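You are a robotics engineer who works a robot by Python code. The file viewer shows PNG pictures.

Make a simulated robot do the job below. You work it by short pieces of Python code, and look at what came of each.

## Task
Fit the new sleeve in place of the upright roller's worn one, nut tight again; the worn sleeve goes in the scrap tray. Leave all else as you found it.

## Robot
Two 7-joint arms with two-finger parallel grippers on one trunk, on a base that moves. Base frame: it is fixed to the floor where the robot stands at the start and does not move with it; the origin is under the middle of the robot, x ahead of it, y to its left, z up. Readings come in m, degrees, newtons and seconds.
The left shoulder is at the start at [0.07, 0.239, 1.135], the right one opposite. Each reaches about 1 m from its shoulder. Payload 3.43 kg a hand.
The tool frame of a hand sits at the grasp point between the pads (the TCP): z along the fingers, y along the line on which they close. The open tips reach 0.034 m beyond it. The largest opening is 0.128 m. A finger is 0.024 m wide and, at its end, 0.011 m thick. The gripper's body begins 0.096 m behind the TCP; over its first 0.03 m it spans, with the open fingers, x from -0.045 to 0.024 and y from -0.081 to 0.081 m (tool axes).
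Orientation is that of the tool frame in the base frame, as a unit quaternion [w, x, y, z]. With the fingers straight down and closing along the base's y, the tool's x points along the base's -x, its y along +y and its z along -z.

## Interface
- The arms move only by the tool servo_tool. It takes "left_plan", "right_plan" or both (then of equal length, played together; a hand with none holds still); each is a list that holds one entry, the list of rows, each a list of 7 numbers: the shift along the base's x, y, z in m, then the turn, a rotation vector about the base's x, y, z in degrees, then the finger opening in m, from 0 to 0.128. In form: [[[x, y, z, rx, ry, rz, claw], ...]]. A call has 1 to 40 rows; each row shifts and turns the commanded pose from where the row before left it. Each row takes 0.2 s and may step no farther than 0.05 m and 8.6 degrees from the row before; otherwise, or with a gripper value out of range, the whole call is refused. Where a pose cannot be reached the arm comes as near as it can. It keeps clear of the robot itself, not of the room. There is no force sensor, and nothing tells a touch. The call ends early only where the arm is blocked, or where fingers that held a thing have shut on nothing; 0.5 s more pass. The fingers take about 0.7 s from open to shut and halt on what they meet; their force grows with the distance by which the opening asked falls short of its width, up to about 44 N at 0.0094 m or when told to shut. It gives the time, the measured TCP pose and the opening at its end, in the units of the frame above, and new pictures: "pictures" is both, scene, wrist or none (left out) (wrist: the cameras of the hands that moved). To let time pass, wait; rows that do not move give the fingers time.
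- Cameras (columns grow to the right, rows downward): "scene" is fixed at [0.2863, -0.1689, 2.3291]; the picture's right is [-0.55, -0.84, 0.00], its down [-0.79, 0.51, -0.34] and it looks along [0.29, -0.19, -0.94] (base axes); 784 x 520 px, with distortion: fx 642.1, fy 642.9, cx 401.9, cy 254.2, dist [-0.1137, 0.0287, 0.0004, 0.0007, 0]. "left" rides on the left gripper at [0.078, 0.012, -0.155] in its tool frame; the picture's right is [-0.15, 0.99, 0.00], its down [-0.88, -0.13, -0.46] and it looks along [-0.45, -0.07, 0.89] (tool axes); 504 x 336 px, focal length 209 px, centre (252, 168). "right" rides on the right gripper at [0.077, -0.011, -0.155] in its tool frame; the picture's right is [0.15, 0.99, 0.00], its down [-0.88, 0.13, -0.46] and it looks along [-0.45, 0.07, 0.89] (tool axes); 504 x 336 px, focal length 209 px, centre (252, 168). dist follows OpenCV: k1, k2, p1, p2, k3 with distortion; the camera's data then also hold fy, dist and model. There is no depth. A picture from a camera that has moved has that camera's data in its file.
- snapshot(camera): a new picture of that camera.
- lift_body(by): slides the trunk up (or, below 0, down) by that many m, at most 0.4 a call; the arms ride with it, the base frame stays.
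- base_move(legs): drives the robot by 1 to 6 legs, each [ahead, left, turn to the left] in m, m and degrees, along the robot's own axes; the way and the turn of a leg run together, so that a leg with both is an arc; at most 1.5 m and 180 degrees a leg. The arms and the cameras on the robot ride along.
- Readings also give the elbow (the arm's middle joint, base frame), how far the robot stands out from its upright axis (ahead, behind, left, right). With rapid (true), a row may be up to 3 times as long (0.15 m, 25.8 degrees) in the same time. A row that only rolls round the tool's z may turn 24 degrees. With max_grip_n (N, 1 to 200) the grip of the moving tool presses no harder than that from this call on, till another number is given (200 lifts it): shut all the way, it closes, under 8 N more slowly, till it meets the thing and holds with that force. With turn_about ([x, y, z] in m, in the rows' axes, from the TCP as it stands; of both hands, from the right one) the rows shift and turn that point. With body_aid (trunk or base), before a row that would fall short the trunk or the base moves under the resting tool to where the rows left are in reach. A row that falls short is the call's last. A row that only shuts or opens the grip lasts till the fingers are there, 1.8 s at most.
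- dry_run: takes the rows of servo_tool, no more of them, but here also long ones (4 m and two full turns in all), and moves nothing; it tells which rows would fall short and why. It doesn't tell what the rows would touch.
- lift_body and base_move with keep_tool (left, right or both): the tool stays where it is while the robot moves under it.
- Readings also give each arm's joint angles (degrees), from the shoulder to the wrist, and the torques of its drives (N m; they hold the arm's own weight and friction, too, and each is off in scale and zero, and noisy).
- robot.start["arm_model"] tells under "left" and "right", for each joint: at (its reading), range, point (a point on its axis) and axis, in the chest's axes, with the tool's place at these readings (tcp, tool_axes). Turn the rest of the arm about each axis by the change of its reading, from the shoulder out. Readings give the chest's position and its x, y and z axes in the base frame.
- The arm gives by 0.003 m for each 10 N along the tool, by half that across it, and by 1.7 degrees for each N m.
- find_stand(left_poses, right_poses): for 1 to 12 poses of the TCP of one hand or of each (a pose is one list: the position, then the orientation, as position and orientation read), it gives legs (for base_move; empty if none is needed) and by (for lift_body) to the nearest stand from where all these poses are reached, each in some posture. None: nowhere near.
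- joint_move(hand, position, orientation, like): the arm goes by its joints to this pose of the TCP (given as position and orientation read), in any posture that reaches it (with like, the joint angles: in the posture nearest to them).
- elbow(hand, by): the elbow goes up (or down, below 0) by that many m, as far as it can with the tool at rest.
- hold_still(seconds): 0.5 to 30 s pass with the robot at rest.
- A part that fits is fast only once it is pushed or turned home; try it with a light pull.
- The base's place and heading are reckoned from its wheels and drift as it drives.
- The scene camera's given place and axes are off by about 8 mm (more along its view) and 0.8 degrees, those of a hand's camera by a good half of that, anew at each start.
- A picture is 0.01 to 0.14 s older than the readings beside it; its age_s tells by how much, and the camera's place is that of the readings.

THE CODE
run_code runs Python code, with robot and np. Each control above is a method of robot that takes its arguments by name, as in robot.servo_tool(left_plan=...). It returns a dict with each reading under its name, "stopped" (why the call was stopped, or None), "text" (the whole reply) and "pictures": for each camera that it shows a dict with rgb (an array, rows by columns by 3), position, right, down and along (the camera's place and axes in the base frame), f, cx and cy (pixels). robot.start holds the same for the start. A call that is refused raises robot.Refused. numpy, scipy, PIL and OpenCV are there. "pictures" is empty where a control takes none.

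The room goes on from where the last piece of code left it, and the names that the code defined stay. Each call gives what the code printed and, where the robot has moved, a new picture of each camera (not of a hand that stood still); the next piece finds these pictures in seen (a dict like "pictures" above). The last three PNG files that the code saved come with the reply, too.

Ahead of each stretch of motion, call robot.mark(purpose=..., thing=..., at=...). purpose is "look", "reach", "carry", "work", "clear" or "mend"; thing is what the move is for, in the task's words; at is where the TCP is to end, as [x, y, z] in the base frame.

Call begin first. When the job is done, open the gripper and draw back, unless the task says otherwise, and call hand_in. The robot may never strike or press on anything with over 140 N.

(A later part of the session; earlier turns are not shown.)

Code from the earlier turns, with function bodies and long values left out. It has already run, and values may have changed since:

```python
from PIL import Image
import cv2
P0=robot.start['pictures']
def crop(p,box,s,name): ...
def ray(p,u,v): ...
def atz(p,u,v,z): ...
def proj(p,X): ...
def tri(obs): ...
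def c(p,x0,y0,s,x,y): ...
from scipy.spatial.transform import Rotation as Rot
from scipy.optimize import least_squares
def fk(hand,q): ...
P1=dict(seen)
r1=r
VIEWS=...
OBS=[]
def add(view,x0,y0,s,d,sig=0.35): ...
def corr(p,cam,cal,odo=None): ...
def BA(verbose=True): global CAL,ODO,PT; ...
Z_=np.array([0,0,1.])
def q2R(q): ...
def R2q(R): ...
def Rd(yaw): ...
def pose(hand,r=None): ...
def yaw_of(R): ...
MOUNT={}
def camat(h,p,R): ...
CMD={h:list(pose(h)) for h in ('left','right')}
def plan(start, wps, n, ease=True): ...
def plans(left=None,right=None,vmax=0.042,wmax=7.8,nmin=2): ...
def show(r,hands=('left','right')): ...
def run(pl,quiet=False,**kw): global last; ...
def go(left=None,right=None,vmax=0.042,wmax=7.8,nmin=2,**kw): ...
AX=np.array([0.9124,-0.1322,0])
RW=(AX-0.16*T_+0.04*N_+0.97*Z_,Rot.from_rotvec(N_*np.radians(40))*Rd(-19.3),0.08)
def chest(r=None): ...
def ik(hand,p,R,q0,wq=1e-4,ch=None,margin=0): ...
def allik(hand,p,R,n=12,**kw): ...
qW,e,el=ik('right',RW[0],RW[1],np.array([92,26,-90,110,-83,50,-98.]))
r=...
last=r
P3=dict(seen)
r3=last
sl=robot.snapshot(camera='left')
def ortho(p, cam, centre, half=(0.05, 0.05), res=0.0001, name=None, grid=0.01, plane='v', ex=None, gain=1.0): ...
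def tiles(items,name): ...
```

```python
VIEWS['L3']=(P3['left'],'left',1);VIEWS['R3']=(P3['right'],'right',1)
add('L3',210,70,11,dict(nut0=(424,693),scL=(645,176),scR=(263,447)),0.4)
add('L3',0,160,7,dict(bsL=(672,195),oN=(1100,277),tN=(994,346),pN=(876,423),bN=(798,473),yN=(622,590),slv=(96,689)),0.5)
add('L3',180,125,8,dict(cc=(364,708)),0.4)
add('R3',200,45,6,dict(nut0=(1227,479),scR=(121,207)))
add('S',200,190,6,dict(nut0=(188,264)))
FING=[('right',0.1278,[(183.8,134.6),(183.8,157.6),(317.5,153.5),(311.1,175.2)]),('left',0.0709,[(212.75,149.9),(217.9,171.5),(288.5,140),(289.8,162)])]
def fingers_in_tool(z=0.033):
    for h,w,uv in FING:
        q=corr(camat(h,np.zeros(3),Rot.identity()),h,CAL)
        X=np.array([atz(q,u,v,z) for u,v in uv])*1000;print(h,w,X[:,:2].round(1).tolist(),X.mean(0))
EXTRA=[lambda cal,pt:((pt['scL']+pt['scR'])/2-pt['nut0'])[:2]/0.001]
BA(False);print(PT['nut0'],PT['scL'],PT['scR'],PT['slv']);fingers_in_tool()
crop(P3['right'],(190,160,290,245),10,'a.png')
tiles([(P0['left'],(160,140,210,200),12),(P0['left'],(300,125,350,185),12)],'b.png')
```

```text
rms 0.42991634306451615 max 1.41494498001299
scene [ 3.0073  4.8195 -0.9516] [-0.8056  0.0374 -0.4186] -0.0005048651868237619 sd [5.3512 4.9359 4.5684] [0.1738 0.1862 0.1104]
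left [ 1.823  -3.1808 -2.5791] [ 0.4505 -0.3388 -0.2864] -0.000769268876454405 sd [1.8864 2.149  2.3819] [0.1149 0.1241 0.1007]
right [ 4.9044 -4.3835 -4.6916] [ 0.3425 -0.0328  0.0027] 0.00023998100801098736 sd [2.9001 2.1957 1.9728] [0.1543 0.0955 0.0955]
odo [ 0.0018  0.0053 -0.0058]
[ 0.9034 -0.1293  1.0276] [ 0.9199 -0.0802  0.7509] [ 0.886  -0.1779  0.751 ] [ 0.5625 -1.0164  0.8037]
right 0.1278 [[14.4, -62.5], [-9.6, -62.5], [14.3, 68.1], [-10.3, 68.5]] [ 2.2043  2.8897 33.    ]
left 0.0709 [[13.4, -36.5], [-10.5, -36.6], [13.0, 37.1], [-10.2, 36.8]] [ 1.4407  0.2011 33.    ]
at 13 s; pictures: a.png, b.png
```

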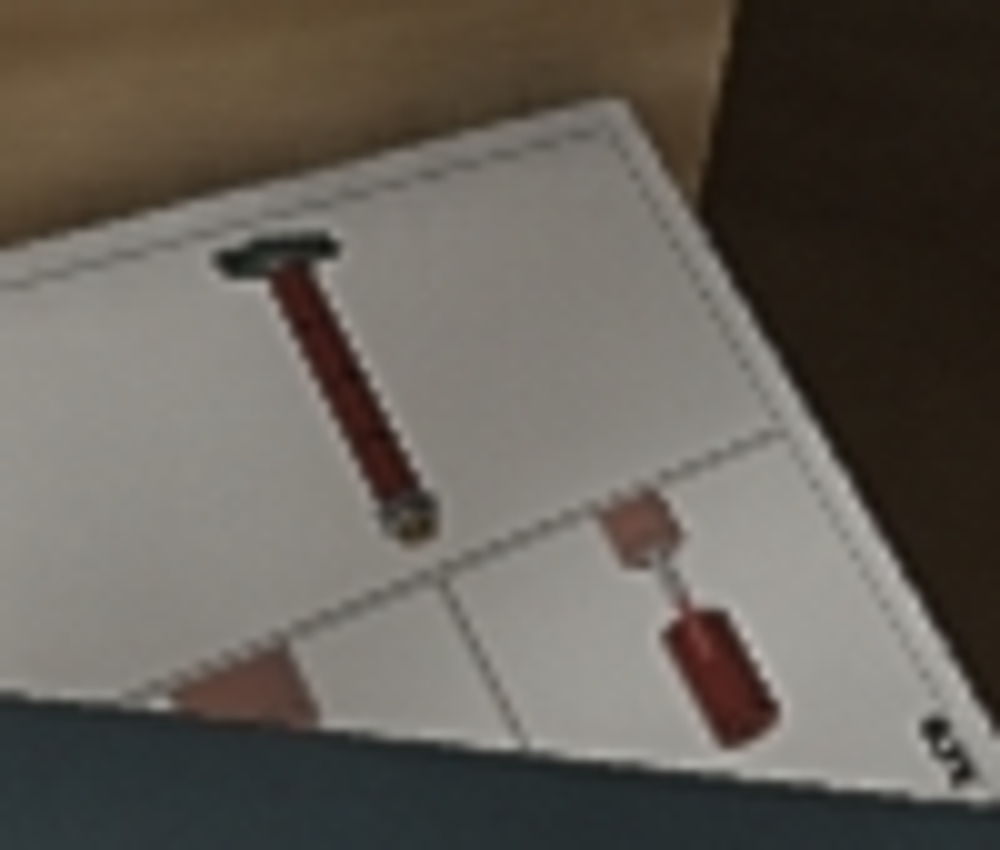

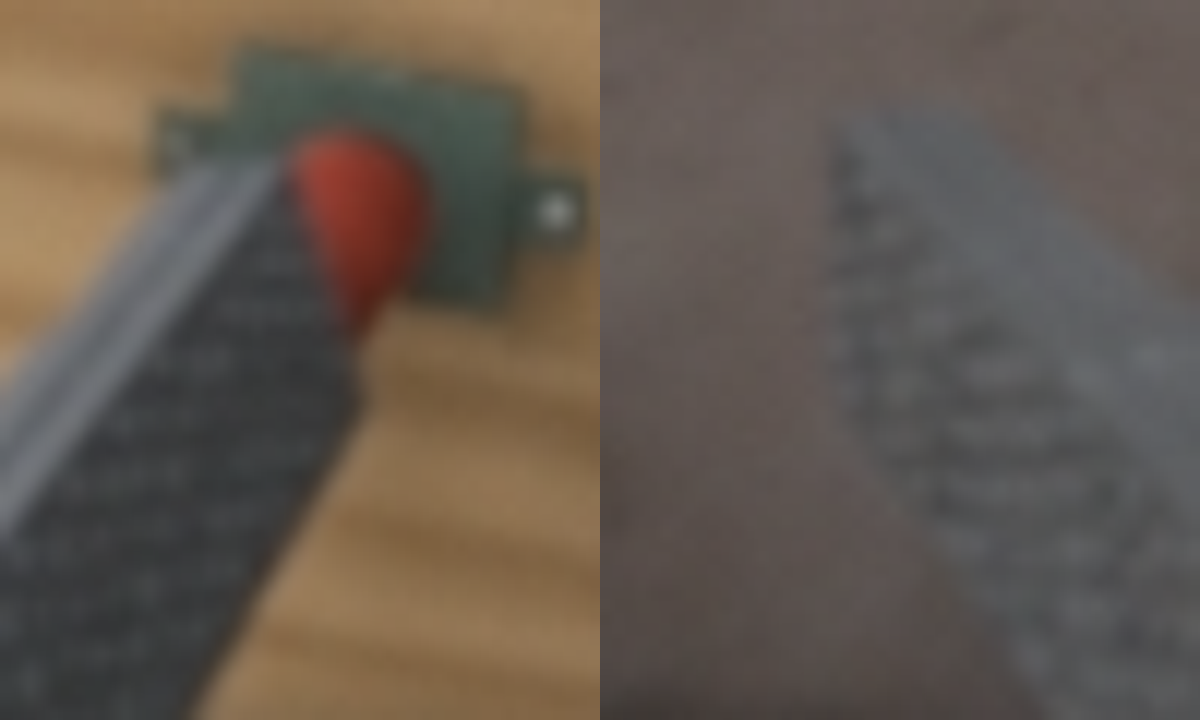

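```python
add('R3',190,160,10,dict(cBL=(622,96),cX=(440,571)))
add('L3',180,125,8,dict(cX=(881,573)),0.4)
add('L1',110,0,4.5,dict(cX=(803,405)),0.5)
add('R1',320,100,6,dict(cX=(655,634)),0.5)
add('S',180,65,6,dict(cX=(437,627)),0.5)
FING.append(('left',0.1278,[(160+287/12,140+160/12),(160+365/12,140+400/12),(300+232/12,125+128/12),(300+232/12,125+410/12)]))
def BA(verbose=False):
    global CAL,PT,ODO,FP,VN
    names=sorted({o[1] for o in OBS});names=[n for n in names if sum(o[1]==n for o in OBS)>1]
    obs=[o for o in OBS if o[1] in names];vs=[v for v in VIEWS if v!='S'];o0=26+6*len(vs)
    X0=[tri([(VIEWS[v][0],u,w) for v,k,u,w,s in obs if k==n])[0] for n in names]
    def unpack(x):
        return dict(scene=x[0:7],left=x[7:14],right=x[14:21]),x[21:24],x[24:26],{v:x[26+6*i:32+6*i] for i,v in enumerate(vs)},{n:x[o0+3*i:o0+3+3*i] for i,n in enumerate(names)}
    byv={v:[o for o in obs if o[0]==v] for v in VIEWS}
    c0={h:camat(h,np.zeros(3),Rot.identity()) for h in ('left','right')}
    def res(x):
        cal,odo,fp,vn,pt=unpack(x);out=[]
        for v,(p,cam,st) in VIEWS.items():
            oo=byv[v]
            cc={cam:cal[cam]+(np.r_[vn[v],0] if v in vn else 0)}
            q=corr(p,cam,cc,odo if st==0 else None)
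            uv=proj(q,np.array([pt[o[1]] for o in oo]))
            out+=list(((uv-np.array([[o[2],o[3]] for o in oo]))/np.array([[o[4]] for o in oo])).ravel())
            if v in vn: out+=list(vn[v][:3]/0.0004)+list(vn[v][3:]/np.radians(0.08))
        for cam,(a,b) in dict(scene=(0.008,0.7),left=(0.0045,0.45),right=(0.0045,0.45)).items():
            out+=list(cal[cam][:3]/a)+list(cal[cam][3:6]/np.radians(b))+[cal[cam][6]/0.003]
        out+=[odo[0]/0.01,odo[1]/0.01,odo[2]/0.02,fp[0]/0.001,fp[1]/0.0007]
        for h,w,uv in FING:
            q=corr(c0[h],h,cal)
            out+=list(((proj(q,[[a,y,0.033+fp[0]] for y in (-w/2-fp[1],w/2+fp[1]) for a in (0.012,-0.012)])-uv)/0.5).ravel())
        hs=[pt[n][2] for n in names if len(n)==2 and n[1] in 'NF'];out+=list((np.array(hs)-np.mean(hs))/0.001)
        out+=[(pt['scL'][2]-pt['scR'][2])/0.0005,(pt['bsL'][2]-pt['bsR'][2])/0.0005,(pt['bsL'][2]-pt['scR'][2])/0.002,(pt['cBL'][2]-pt['cBR'][2])/0.0005]
        for f in EXTRA: out+=list(f(cal,pt))
        return np.array(out)
    s=least_squares(res,np.r_[np.zeros(o0),np.ravel(X0)],loss='soft_l1',f_scale=2,x_scale=0.01,max_nfev=25)
    CAL,ODO,FP,VN,PT=unpack(s.x)
    sd=np.sqrt(np.diag(np.linalg.inv(s.jac.T@s.jac)));c_,o_,f_,v_,p_=unpack(sd)
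    print('rms',np.sqrt(np.mean(s.fun**2)),'max',np.abs(s.fun).max())
    for k in CAL: print(k,CAL[k][:3]*1000,np.degrees(CAL[k][3:6]),round(CAL[k][6],4),'sd',c_[k][:3]*1000,np.degrees(c_[k][3:6]))
    print('odo',ODO,'fp',FP)
    for v in VN: print(v,(VN[v][:3]*1000).round(2),np.degrees(VN[v][3:]).round(2),end='; ')
    print()
    for n in names:
        if verbose or n[:3] in ('nut','scL','scR','slv','rod'): print(n,PT[n],p_[n]*1000)
BA();fingers_in_tool()
```

```text
rms 0.41840832820752333 max 3.3250705975372057
scene [0.9874 3.8507 0.1152] [-0.7064  0.0756 -0.5125] -0.0005 sd [4.6795 4.5922 4.5912] [0.1667 0.1627 0.1202]
left [ 1.6236 -2.4787  0.109 ] [ 0.29   -0.2854 -0.3581] 0.0006 sd [0.5091 0.6427 1.5061] [0.1295 0.1255 0.0945]
right [ 1.7147 -3.0237 -2.4218] [ 0.2812 -0.0165 -0.1269] 0.0004 sd [0.5076 0.7176 1.3628] [0.1425 0.1116 0.0985]
odo [-0.0007  0.004  -0.0055] fp [-0.0002  0.0009]
R0 [ 0.05  0.01 -0.02] [0.   0.03 0.01]; L0 [-0.04  0.03 -0.01] [-0.03 -0.02 -0.01]; R1 [-0.02  0.08  0.1 ] [-0.04 -0.03 -0.02]; L1 [-0.1   0.04 -0.06] [ 0.   -0.07  0.01]; L3 [ 0.13 -0.15  0.08] [0.05 0.07 0.04]; R3 [ 0.01 -0.04 -0.14] [0.04 0.   0.01]; 
nut0 [ 0.9054 -0.131   1.0247] [0.6634 0.7105 1.0678]
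scL [ 0.9222 -0.0821  0.7473] [1.0751 0.9742 1.6569]
scR [ 0.8885 -0.18    0.7473] [0.9751 0.8722 1.6035]
slv [ 0.5657 -1.0225  0.7991] [1.7843 1.8292 2.6283]
right 0.1278 [[11.9, -64.9], [-12.0, -64.9], [12.1, 64.7], [-12.4, 65.2]] [-0.1259  0.04   33.    ]
left 0.0709 [[11.6, -36.3], [-12.0, -36.5], [11.4, 36.4], [-11.6, 36.2]] [-0.1335 -0.0402 33.    ]
left 0.1278 [[12.1, -64.9], [-10.2, -64.7], [11.6, 65.0], [-12.5, 65.0]] [ 0.2431  0.1187 33.    ]
at 13 s; pictures: none, as the robot has not moved
```

```python
AX=np.array([0.9054,-0.131,0])
def sync(h=None):
    for k in ([h] if h else ('left','right')):
        p,R,w=pose(k);CMD[k]=[p,R,CMD[k][2]]
sync()
robot.mark(purpose="reach",thing="roller's nut",at=[0.9054,-0.131,1.047])
r=go(left=[(AX+1.066*Z_,Rd(-71),0.048)],vmax=0.025)
def snap(cam): return robot.snapshot(camera=cam)['pictures'][cam]
pl_,pr_=snap('left'),snap('right')
def side(p,name='a.png',z=1.02,half=(0.05,0.04),res=0.0001,gain=1.4,**kw): return ortho(p,'right',AX+z*Z_,half,res,name,gain=gain,**kw)
def top(p,cam,z,name='b.png',half=(0.04,0.04),res=0.0001,c=None,**kw): return ortho(p,cam,(AX if c is None else c*[1,1,0])+z*Z_,half,res,name,plane='h',**kw)
side(pr_);top(pl_,'left',1.0247);P4=dict(left=pl_,right=pr_)
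```

```text
t 15.3 stopped None chest [0.371, -0.1985, 1.1331]
left [ 0.9047 -0.1317  1.0654] yaw -70.9 z [ 0.0007  0.0044 -1.    ] w 0.0492 err mm [-0.7 -0.7 -0.6] rot err [ 0.25 -0.04  0.06]
   q [117.7, 49.4, -96.9, 120.1, -67.6, 93.5, -161.4] tau [21.73, -8.73, 12.8, -3.04, -0.31, -0.36, 0.37] elbow [0.8656, 0.204, 1.2745]
at 15 s; pictures: scene, left, a.png, b.png
```

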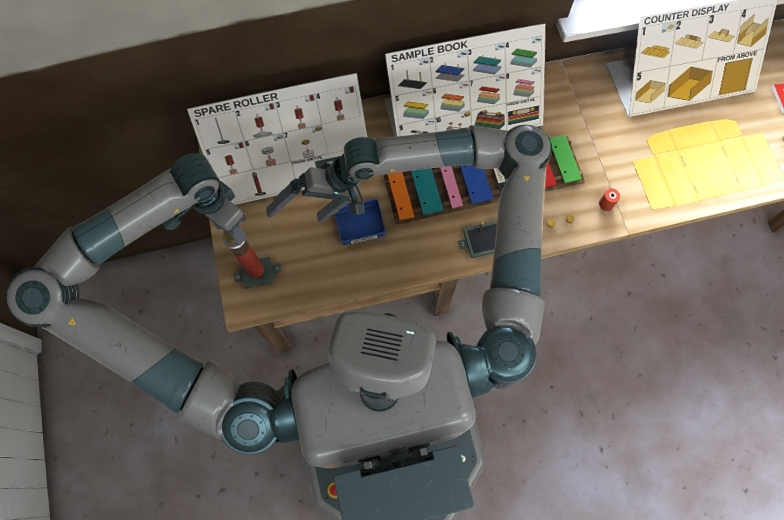

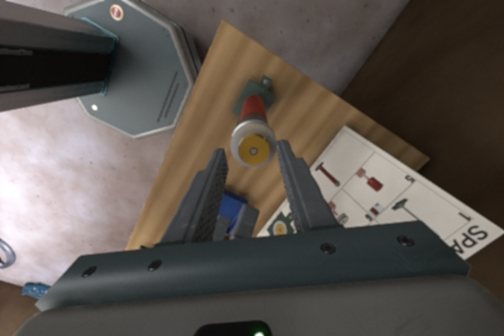

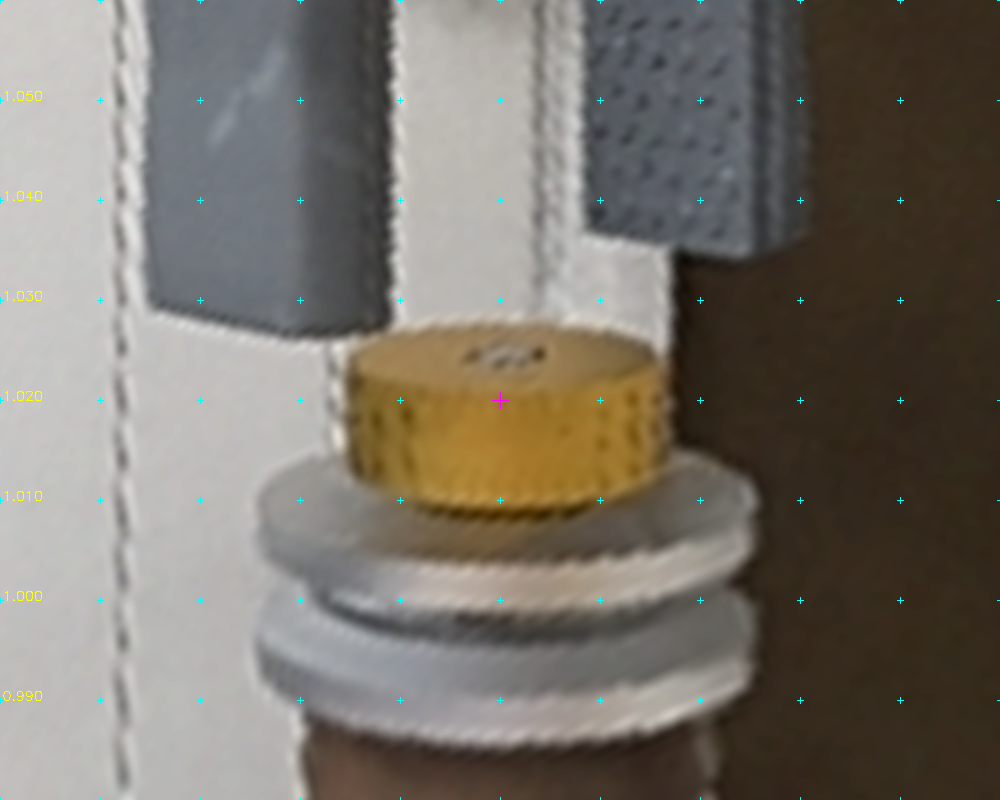

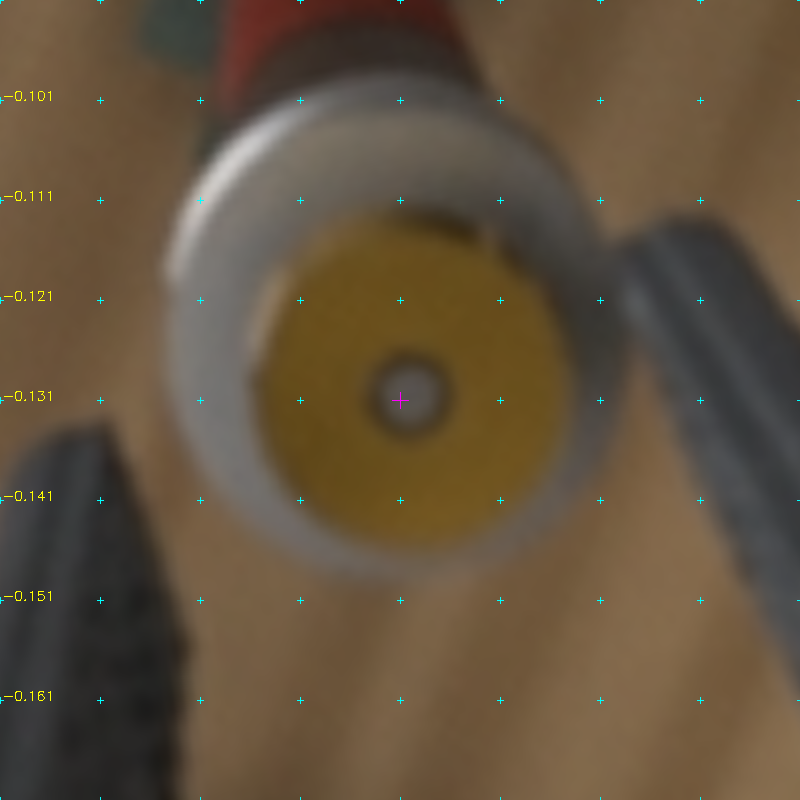

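```python
AX=np.array([0.9063,-0.1305,0])
sync()
r=go(left=[(AX+1.047*Z_,Rd(-77),0.044)],vmax=0.012,nmin=3)
pl_,pr_=snap('left'),snap('right');side(pr_);top(pl_,'left',1.0245);P5=dict(left=pl_,right=pr_);r5=r
```

```text
t 16.4 stopped None chest [0.3709, -0.1985, 1.1331]
left [ 0.9059 -0.1321  1.0478] yaw -76.9 z [ 0.0028  0.0003 -1.    ] w 0.0436 err mm [-0.4 -1.6  0.8] rot err [ 0.02 -0.16  0.07]
   q [115.3, 50.0, -96.6, 121.3, -69.9, 92.5, -166.8] tau [23.48, -6.98, 12.8, -2.86, -0.37, -0.34, 0.25] elbow [0.8715, 0.2063, 1.2584]
at 16 s; pictures: scene, left, a.png, b.png
```

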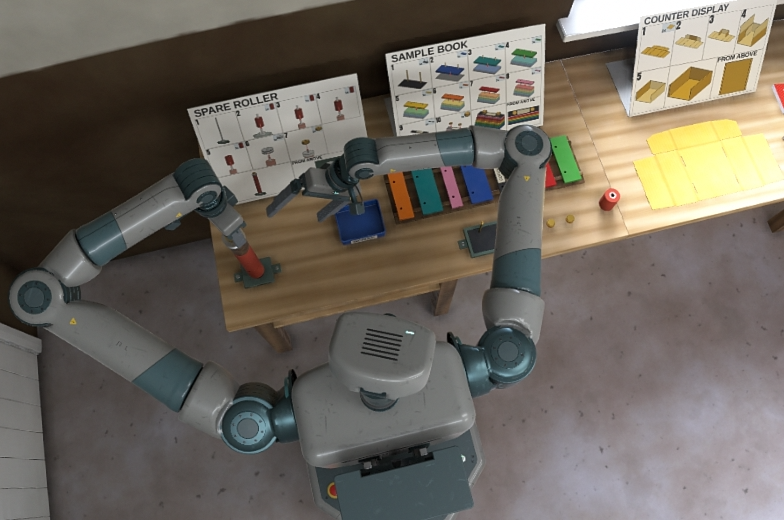

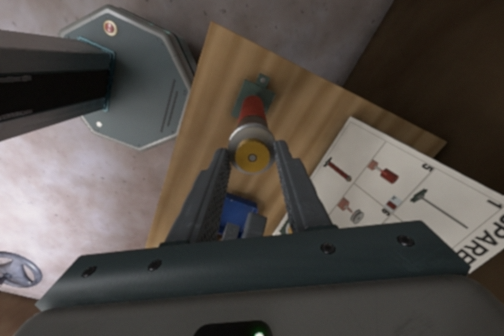

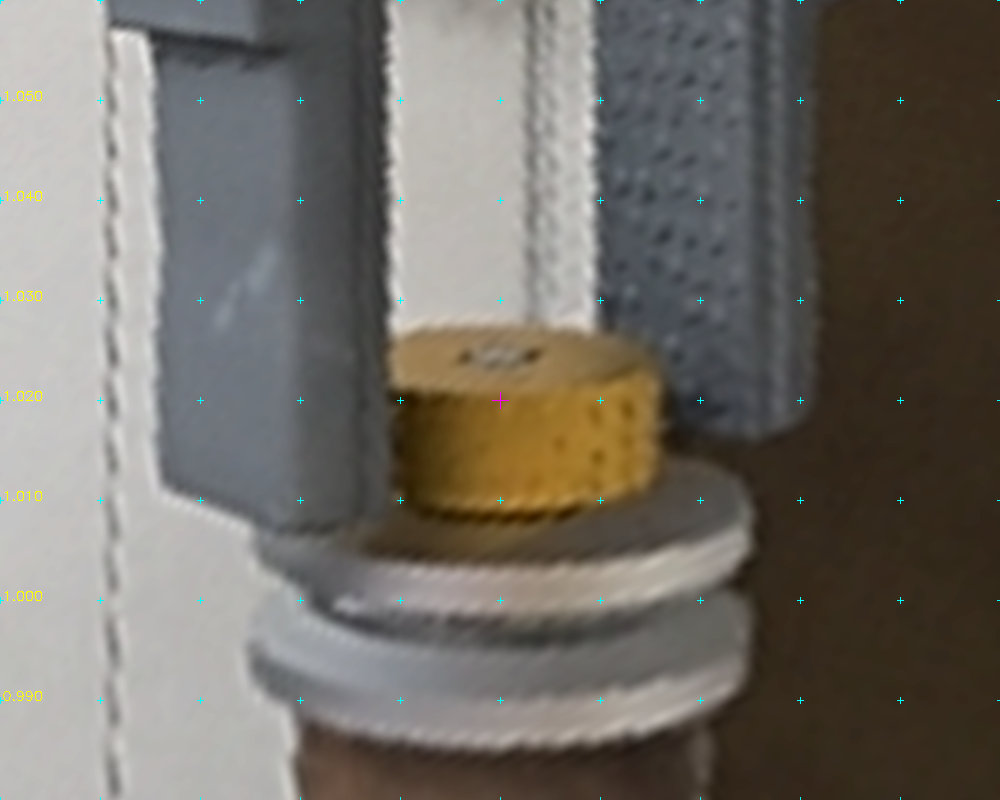

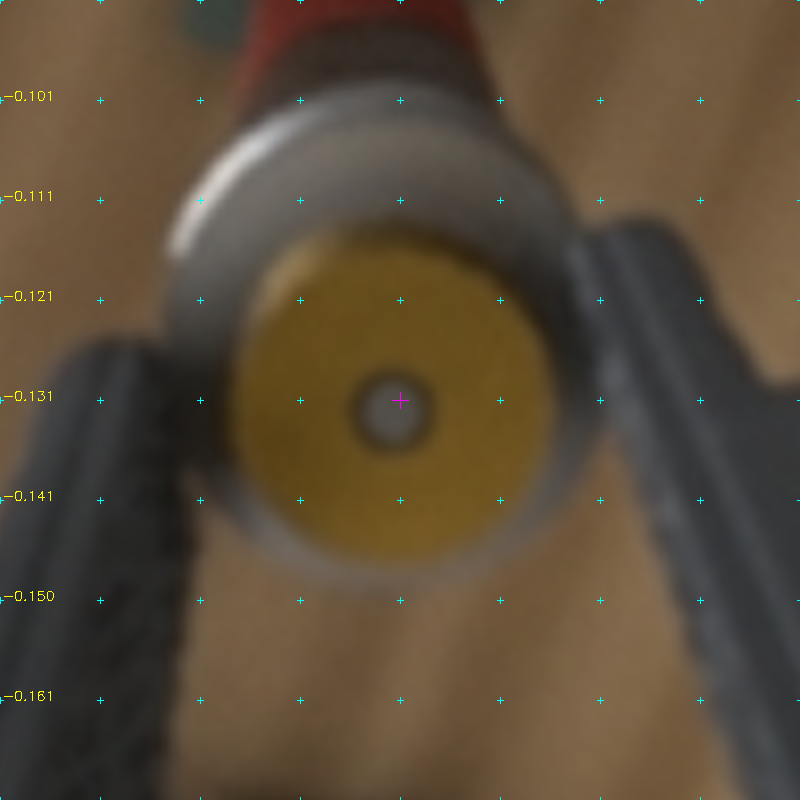

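```python
def rows(h,rs,**kw): return run({h+'_plan':[[[float(a) for a in r] for r in rs]]},**kw)
def intool(p,h,z,name='b.png',half=(0.03,0.03),res=0.000075,gain=1.5,grid=0.005):
    q=corr(camat(h,np.zeros(3),Rot.identity()),h,CAL)
    nx,ny=int(round(2*half[0]/res)),int(round(2*half[1]/res))
    y=(np.arange(nx)+.5)*res-half[0];x=half[1]-(np.arange(ny)+.5)*res
    X=np.stack(np.broadcast_arrays(x[:,None],y[None,:],z),-1)
    uv=proj(q,X.reshape(-1,3)).reshape(ny,nx,2).astype(np.float32)-0.5
    im=cv2.remap(np.ascontiguousarray(p['rgb']),uv[...,0],uv[...,1],cv2.INTER_CUBIC)
    im=np.clip(im*float(gain),0,255).astype(np.uint8);raw=im.copy()
    for k in range(-10,11):
        for j in range(-10,11):
            cv2.drawMarker(im,(int(round((k*grid+half[0])/res)),int(round((half[1]-j*grid)/res))),(0,255,255) if k or j else (255,0,255),cv2.MARKER_CROSS,5 if k or j else 17,1)
    if name: Image.fromarray(im).save(name)
    return raw,im   # picture right = tool +y, picture up = tool +x
def centre(p,h,z,rad=0.0075,g0=(0,0)):
    # centre of radial symmetry on the tool plane z, in tool x,y (m)
    q=corr(camat(h,np.zeros(3),Rot.identity()),h,CAL)
    from scipy.ndimage import map_coordinates
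    from scipy.optimize import minimize
    img=p['rgb'].astype(float);rr=np.linspace(0.001,rad,14)[:,None];th=np.linspace(0,2*np.pi,36,endpoint=False)[None,:]
    from scipy.ndimage import spline_filter
    F=[spline_filter(img[...,k]) for k in range(3)]
    def f(c):
        X=np.stack([c[0]*1e-3+rr*np.cos(th),c[1]*1e-3+rr*np.sin(th),z+0*rr*th],-1).reshape(-1,3)
        uv=proj(q,X)-0.5
        v=np.array([map_coordinates(F[k],[uv[:,1],uv[:,0]],prefilter=False).reshape(14,36) for k in range(3)])
        return v.var(2).mean()/v.reshape(3,-1).var(1).mean()
    G=[(g0[0]+a,g0[1]+b) for a in np.arange(-4,4.1,1) for b in np.arange(-4,4.1,1)]
    b=np.array(min(G,key=f));s=minimize(f,b,method='Nelder-Mead',options=dict(initial_simplex=[b,b+[.5,0],b+[0,.5]],xatol=0.01))
    return s.x.round(2),round(s.fun,3)
print(centre(P4['left'],'left',0.0415),centre(P5['left'],'left',0.0228))
robot.mark(purpose="work",thing="roller's nut (unscrew)",at=[0.906,-0.131,1.047])
r=rows('left',[[-0.0003,0.0004,0,0,0,0,0.038],[0,0,0,0,0,0,0.0]])
P6=dict(left=snap('left'),right=snap('right'));r6=r;print(centre(P6['left'],'left',0.0228))
r=rows('left',[[0,0,0,0,0,a,0.0] for a in (6,12,16,14)])
P7=dict(left=snap('left'),right=snap('right'));print(centre(P7['left'],'left',0.0228))
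side(P7['right'])
Image.fromarray(np.hstack([intool(P6['left'],'left',0.0228,None,res=0.0001)[1],intool(P7['left'],'left',0.0228,None,res=0.0001)[1]])).save('b.png')
```

```text
(array([1.21, 1.95]), np.float64(0.022)) (array([2.45, 0.98]), np.float64(0.042))
t 17.6 stopped None chest [0.372, -0.1979, 1.134]
left [ 0.9065 -0.1314  1.0477] yaw -77.1 z [ 0.0044 -0.0009 -1.    ] w 0.0303 err mm [ 0.5 -1.3  0.7] rot err [-0.05 -0.25 -0.09]
   q [115.3, 50.1, -96.6, 121.5, -70.1, 92.6, -166.7] tau [22.83, -7.94, 12.15, -2.34, 0.62, -0.32, 0.27] elbow [0.8698, 0.2062, 1.2616]
(array([1.47, 0.26]), np.float64(0.11))
t 19.1 stopped None chest [0.3715, -0.1974, 1.1353]
left [ 0.9065 -0.1309  1.0483] yaw -29.2 z [ 0.0029  0.0034 -1.    ] w 0.0288 err mm [ 0.5 -0.8  1.3] rot err [ 0.19 -0.17 -0.18]
   q [119.0, 49.5, -101.5, 121.4, -69.0, 89.9, -119.9] tau [21.17, -10.5, 13.17, -1.93, 0.4, -1.61, 0.33] elbow [0.8641, 0.2035, 1.2778]
(array([0.36, 0.33]), np.float64(0.053))
at 19 s; pictures: scene, left, a.png, b.png
```

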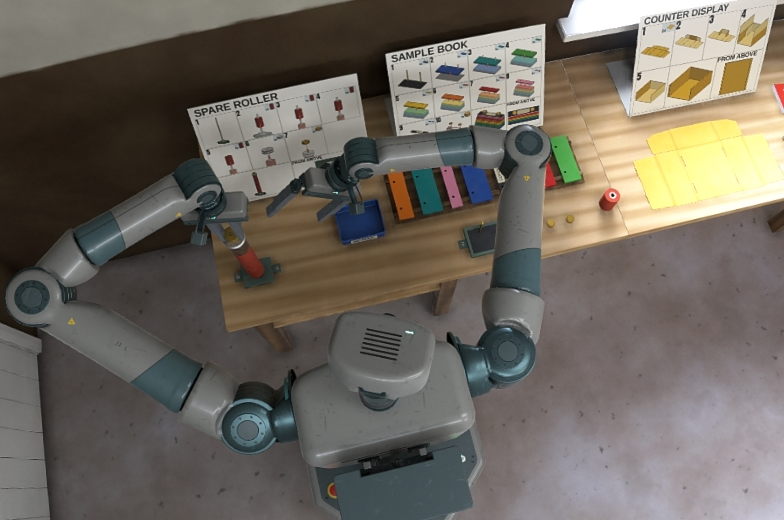

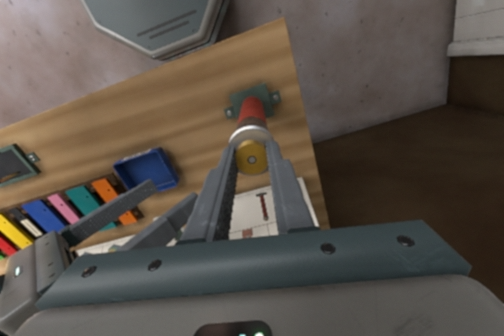

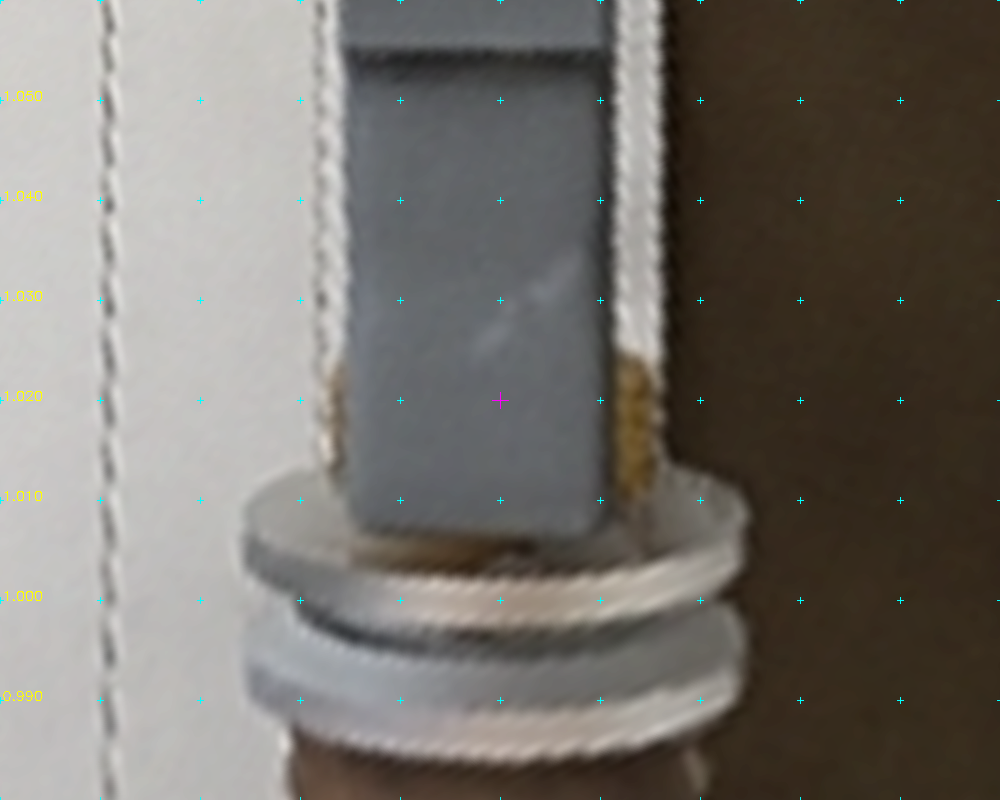

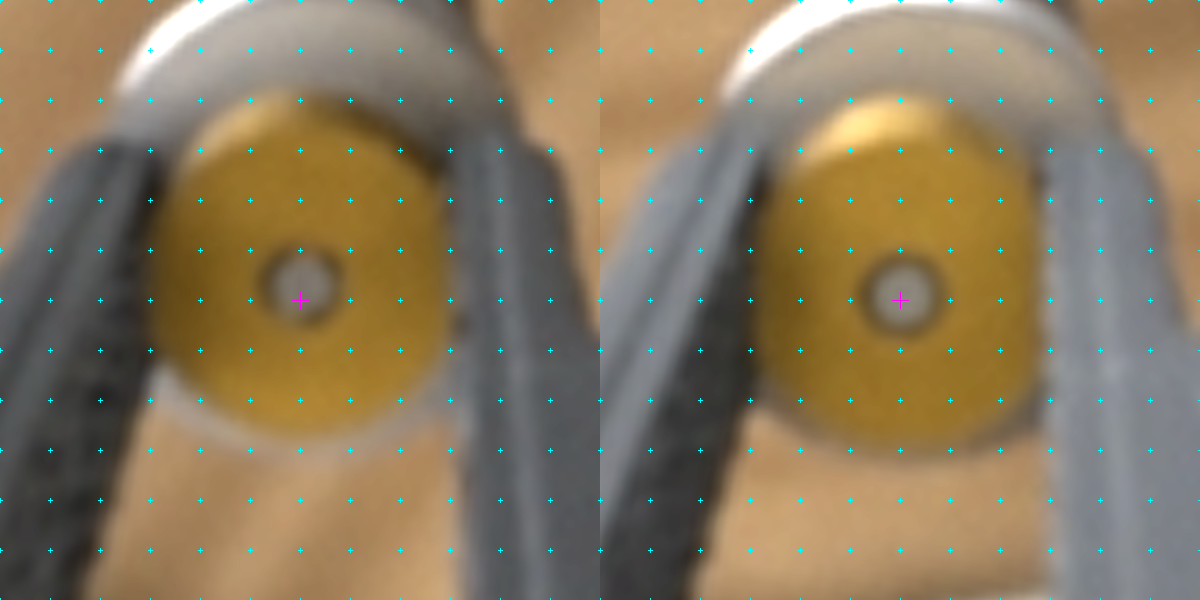

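```python
print(MOUNT)
def mount_from(h,r,c_):
    p,R,w=pose(h,r)
    return (R.inv().apply(c_['position']-p),R.inv().as_matrix()@np.stack([c_['right'],c_['down'],c_['along']],1))
for h in ('left','right'):
    for nm,rr,pp in (('start',robot.start,P0),('r1',r1,P1),('r3',r3,P3),('r5',r5,P5),('r6',r6,P6),('r7',last,P7)):
        m=mount_from(h,rr,pp[h]);print(h,nm,m[0],m[1][:,2],m[1][:,0])
```

```text
{'left': (array([ 0.0782,  0.011 , -0.1553]), array([[-0.1459, -0.8814, -0.4494],
       [ 0.9892, -0.1304, -0.0654],
       [-0.0009, -0.454 ,  0.891 ]])), 'right': (array([ 0.0773, -0.0113, -0.1553]), array([[ 0.1471, -0.8805, -0.4507],
       [ 0.9891,  0.1314,  0.066 ],
       [ 0.0012, -0.4555,  0.8902]]))}
left start [ 0.0789  0.0105 -0.1555] [-0.4502 -0.0672  0.8904] [-0.1468  0.9892  0.0005]
left r1 [ 0.0782  0.011  -0.1553] [-0.4494 -0.0654  0.891 ] [-0.1459  0.9892 -0.0009]
left r3 [ 0.0788  0.0084 -0.1564] [-0.4507 -0.0665  0.8902] [-0.1484  0.9889 -0.0013]
left r5 [ 0.0775  0.0098 -0.1556] [-0.4532 -0.0659  0.889 ] [-0.1477  0.989  -0.0019]
left r6 [ 0.0793  0.0106 -0.1564] [-0.4515 -0.0636  0.89  ] [-0.1447  0.9894 -0.0027]
left r7 [ 0.0785  0.0113 -0.1564] [-0.4513 -0.0665  0.8899] [-0.1443  0.9895  0.0008]
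right start [ 0.0775 -0.0115 -0.1555] [-0.4499  0.0648  0.8907] [0.1478 0.989  0.0027]
right r1 [ 0.0773 -0.0113 -0.1553] [-0.4507  0.066   0.8902] [0.1471 0.9891 0.0012]
right r3 [ 0.0779 -0.0121 -0.156 ] [-0.4526  0.0671  0.8892] [0.1487 0.9888 0.0012]
right r5 [ 0.0779 -0.012  -0.156 ] [-0.4525  0.0671  0.8892] [0.149  0.9888 0.0012]
right r6 [ 0.0777 -0.0112 -0.1561] [-0.4507  0.0669  0.8902] [0.1474 0.9891 0.0003]
right r7 [ 0.0779 -0.0126 -0.1552] [-0.4495  0.0673  0.8908] [0.1488 0.9888 0.0004]
at 19 s; pictures: none, as the robot has not moved
```

```python
def twist(total,dz,w,step=22,dxy=(0,0)):
    n=int(np.ceil(abs(total)/step))+1
    v=np.ones(n);v[0]=v[-1]=0.5;v/=v.sum()
    return [[dxy[0]*a,dxy[1]*a,dz*a,0,0,total*a,w] for a in v]
r=rows('left',twist(282,0.001,0.0))
P8=dict(left=snap('left'),right=snap('right'));r8=r;print(centre(P8['left'],'left',0.0228))
side(P8['right']);intool(P8['left'],'left',0.0228);
```

```text
t 22.5 stopped None chest [0.3713, -0.1975, 1.1354]
left [ 0.9062 -0.1299  1.0489] yaw -106.7 z [ 0.004 -0.002 -1.   ] w 0.0288 err mm [0.2 0.2 0.9] rot err [-0.12 -0.23  0.33]
   q [141.4, 41.7, -132.3, 121.3, -59.9, 70.4, 152.8] tau [21.41, -13.05, 12.5, -3.12, 0.44, -1.36, 0.27] elbow [0.8127, 0.183, 1.3844]
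(array([0.89, 0.28]), np.float64(0.312))
at 22 s; pictures: scene, left, a.png, b.png
```

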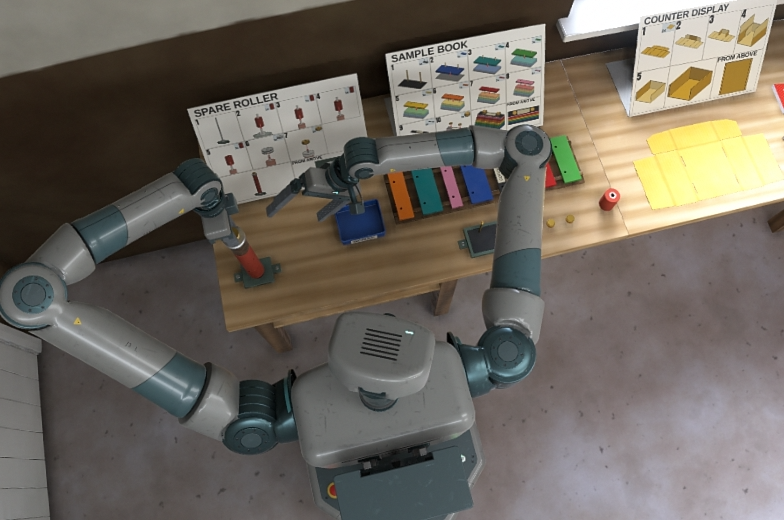

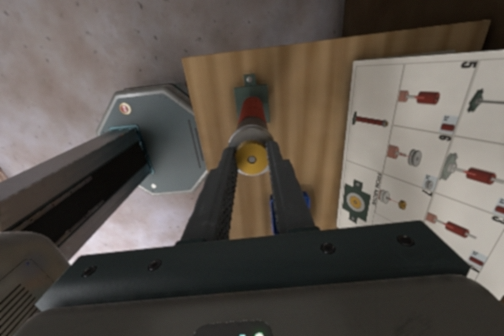

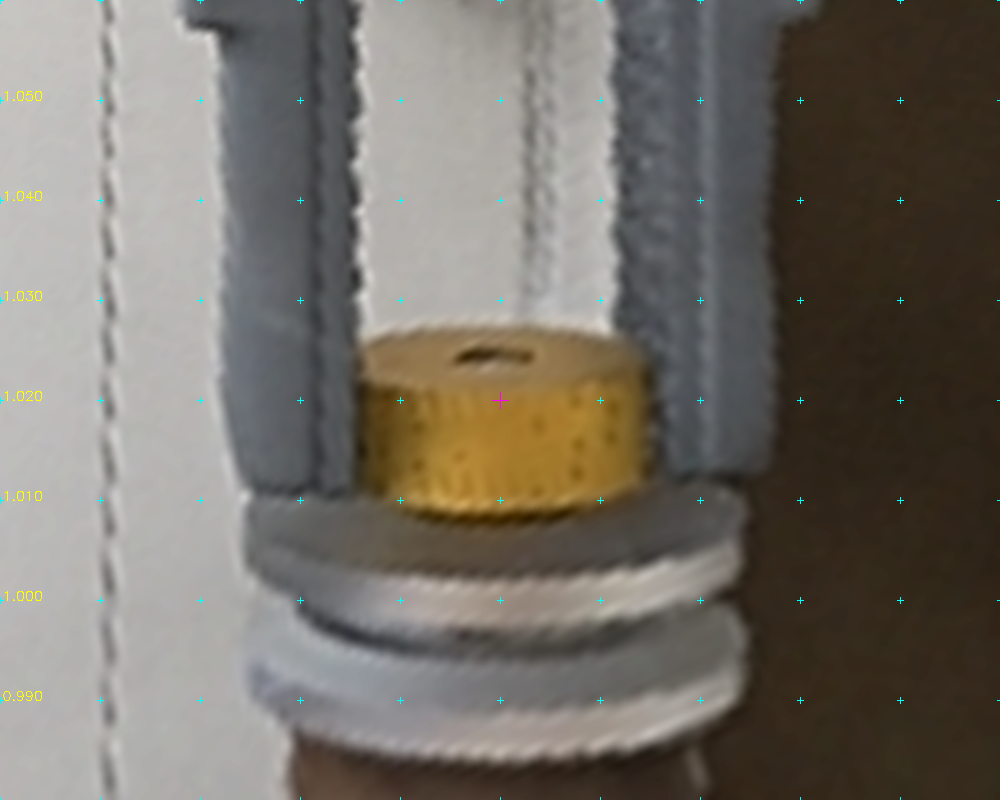

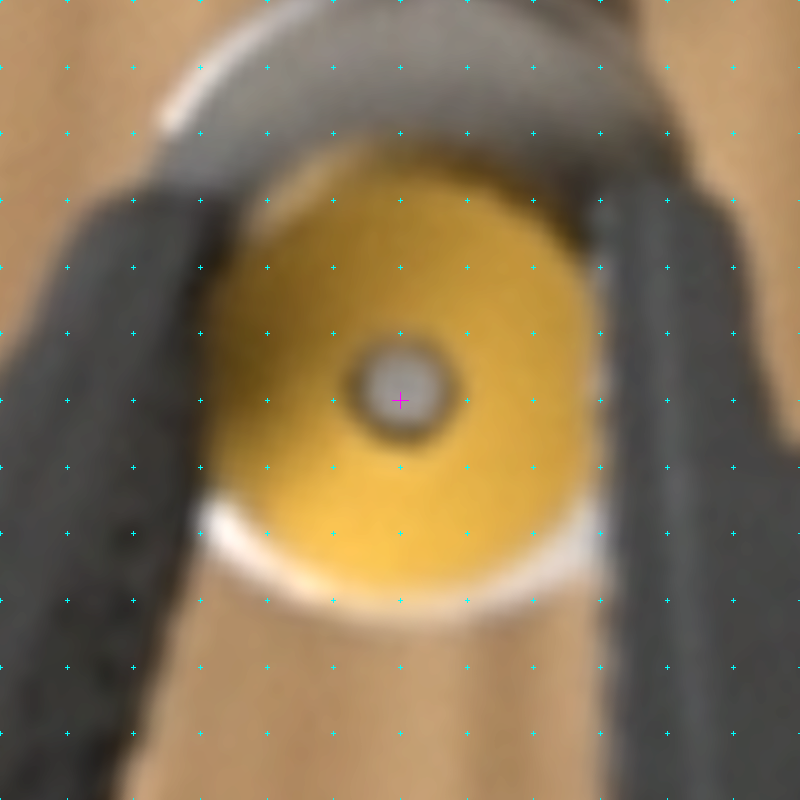

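```python
def shift(a,b,box,m=(40,140)):
    x0,y0,x1,y1=box
    T=a[y0:y1,x0:x1].astype(np.float32);ya=max(0,y0-m[1]);I=b[ya:y1+m[1],x0-m[0]:x1+m[0]].astype(np.float32)
    s=cv2.matchTemplate(I,T,cv2.TM_CCOEFF_NORMED);_,v,_,l=cv2.minMaxLoc(s)
    return np.array([(l[0]-m[0])/10,-(l[1]+ya-y0)/10]),round(v,2)
REF8=side(P8['right'],None)[0]
def nutrise(p,name='a.png'):
    b=side(p,name)[0]
    w=shift(REF8,b,(230,570,760,780),(40,40));n=shift(REF8,b,(390,310,600,420));f=shift(REF8,b,(670,440,800,490))
    print('washer',w,'nut',n,'finger',f,'nut-washer',n[0]-w[0])
nutrise(P5['right'],None)
TURN=330
r=rows('left',[[0,0,0,0,0,0,0.044]]+twist(-330,0.0,0.044,23.6)+[[0,0,0,0,0,0,0.0]]+twist(330,0.0028,0.0,23.6));TURN+=330
P9=dict(left=snap('left'),right=snap('right'));print(centre(P9['left'],'left',0.0228))
nutrise(P9['right']);intool(P9['left'],'left',0.0228);
```

```text
washer (array([0.6, 1.2]), 0.97) nut (array([0.1, 0.1]), 0.82) finger (array([ -3.8, -12.5]), 0.82) nut-washer [-0.5 -1.1]
t 30.3 stopped None chest [0.371, -0.1976, 1.1347]
left [ 0.9067 -0.1297  1.0498] yaw -107.2 z [-0.0012  0.0016 -1.    ] w 0.0288 err mm [ 0.7  0.4 -1. ] rot err [ 0.09  0.07 -0.25]
   q [140.5, 42.3, -131.0, 121.1, -60.1, 71.7, 152.7] tau [22.97, -14.62, 14.34, -4.93, 0.42, -1.43, 0.47] elbow [0.8169, 0.1849, 1.3792]
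(array([0.43, 0.21]), np.float64(0.317))
washer (array([0., 0.]), 0.99) nut (array([0.1, 1. ]), 0.97) finger (array([-0.2,  1.2]), 0.94) nut-washer [0.1 1. ]
at 30 s; pictures: scene, a.png, b.png
```

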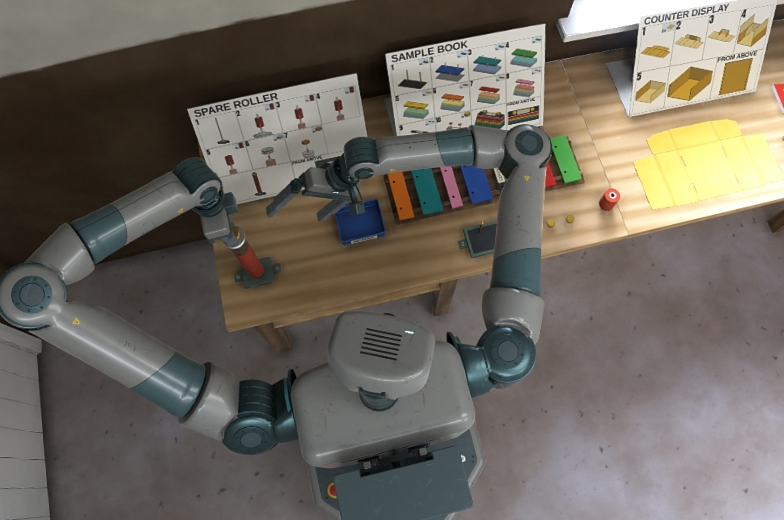

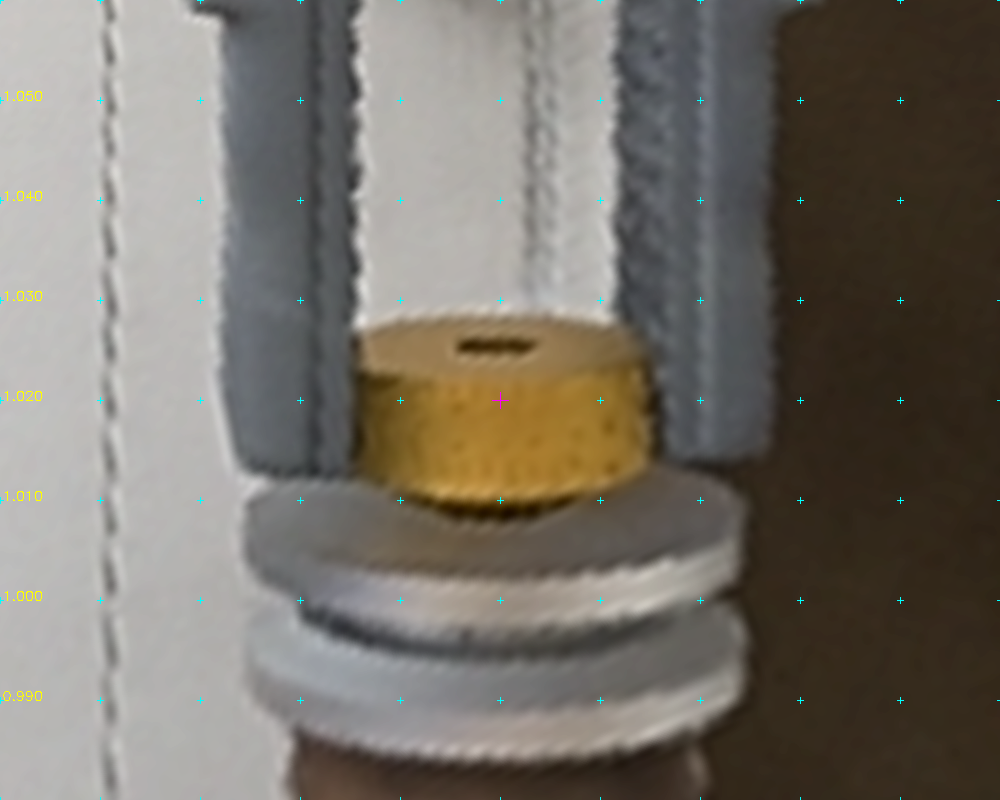

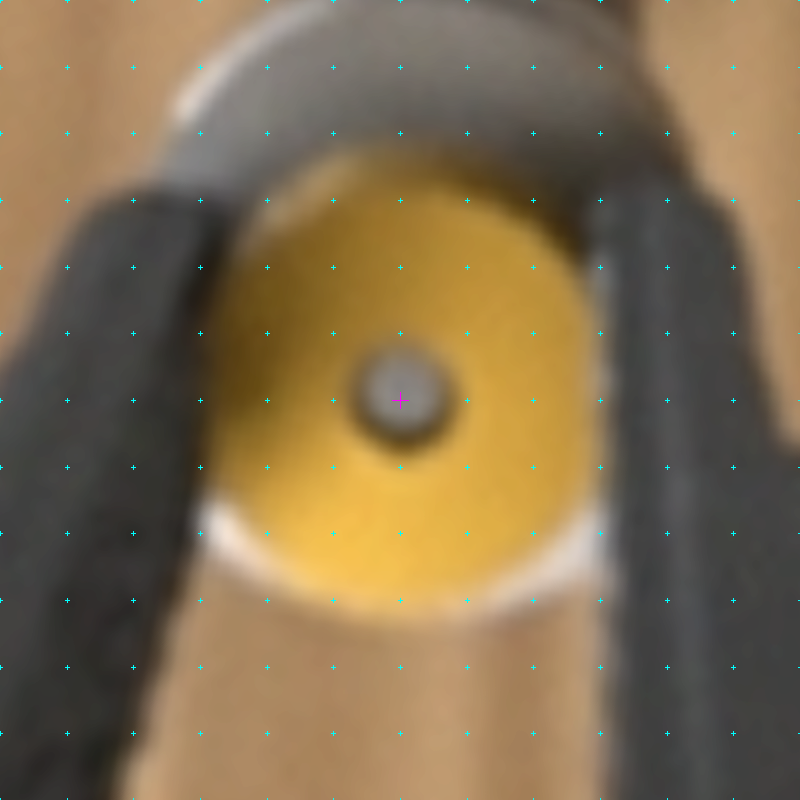

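```python
def nutrise(p,name='a.png'):
    b=side(p,name)[0]
    w=shift(REF8,b,(230,570,760,780),(40,40));n=shift(REF8,b,(390,310,600,420));f=shift(REF8,b,(670,440,800,490))
    print('washer',w,'nut',n,'finger',f,'nut-washer',n[0]-w[0]);return (n[0]-w[0])[1]
hprev=1.0;LOG=[]
for i in range(2):
    r=rows('left',[[0,0,0,0,0,0,0.044]]+twist(-330,-0.00165,0.044,23.6)+[[0,0,0,0,0,0,0.0]]+twist(330,0.0028,0.0,23.6));TURN+=330
    Pn=dict(left=snap('left'),right=snap('right'));print(TURN,centre(Pn['left'],'left',0.0228));LOG.append((TURN,Pn,r))
    h=nutrise(Pn['right']);intool(Pn['left'],'left',0.0228)
    d=h-hprev;hprev=h
    if r['stopped'] or not 0.7<d<1.6: break
```

```text
t 38.1 stopped None chest [0.3712, -0.1976, 1.1347]
left [ 0.9078 -0.1283  1.0496] yaw -106.8 z [-0.0008 -0.0056 -1.    ] w 0.0288 err mm [ 1.8   1.8  -2.35] rot err [-0.32  0.05  0.17]
   q [139.8, 43.0, -129.5, 121.1, -60.5, 72.5, 153.5] tau [23.12, -14.85, 14.0, -3.97, 0.51, -0.85, 0.31] elbow [0.8185, 0.1854, 1.3763]
990 (array([0.73, 0.16]), np.float64(0.277))
washer (array([0.1, 0. ]), 0.98) nut (array([0. , 2.1]), 0.96) finger (array([0.2, 2.8]), 0.89) nut-washer [-0.1  2.1]
t 46.1 stopped None chest [0.3704, -0.199, 1.1334]
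left [ 0.9055 -0.1309  1.053 ] yaw -106.8 z [-0.0004 -0.0028 -1.    ] w 0.0306 err mm [-0.5 -0.8 -0.1] rot err [-0.16  0.02  0.17]
   q [140.0, 42.7, -129.6, 120.9, -60.2, 72.6, 153.6] tau [22.13, -13.51, 12.31, -3.75, -0.06, -0.84, 0.37] elbow [0.818, 0.1866, 1.3743]
1320 (array([2.17, 0.08]), np.float64(0.176))
washer (array([0. , 0.1]), 0.99) nut (array([0.1, 3.3]), 0.96) finger (array([1.5, 3.6]), 0.88) nut-washer [0.1 3.2]
at 46 s; pictures: scene, a.png, b.png
```

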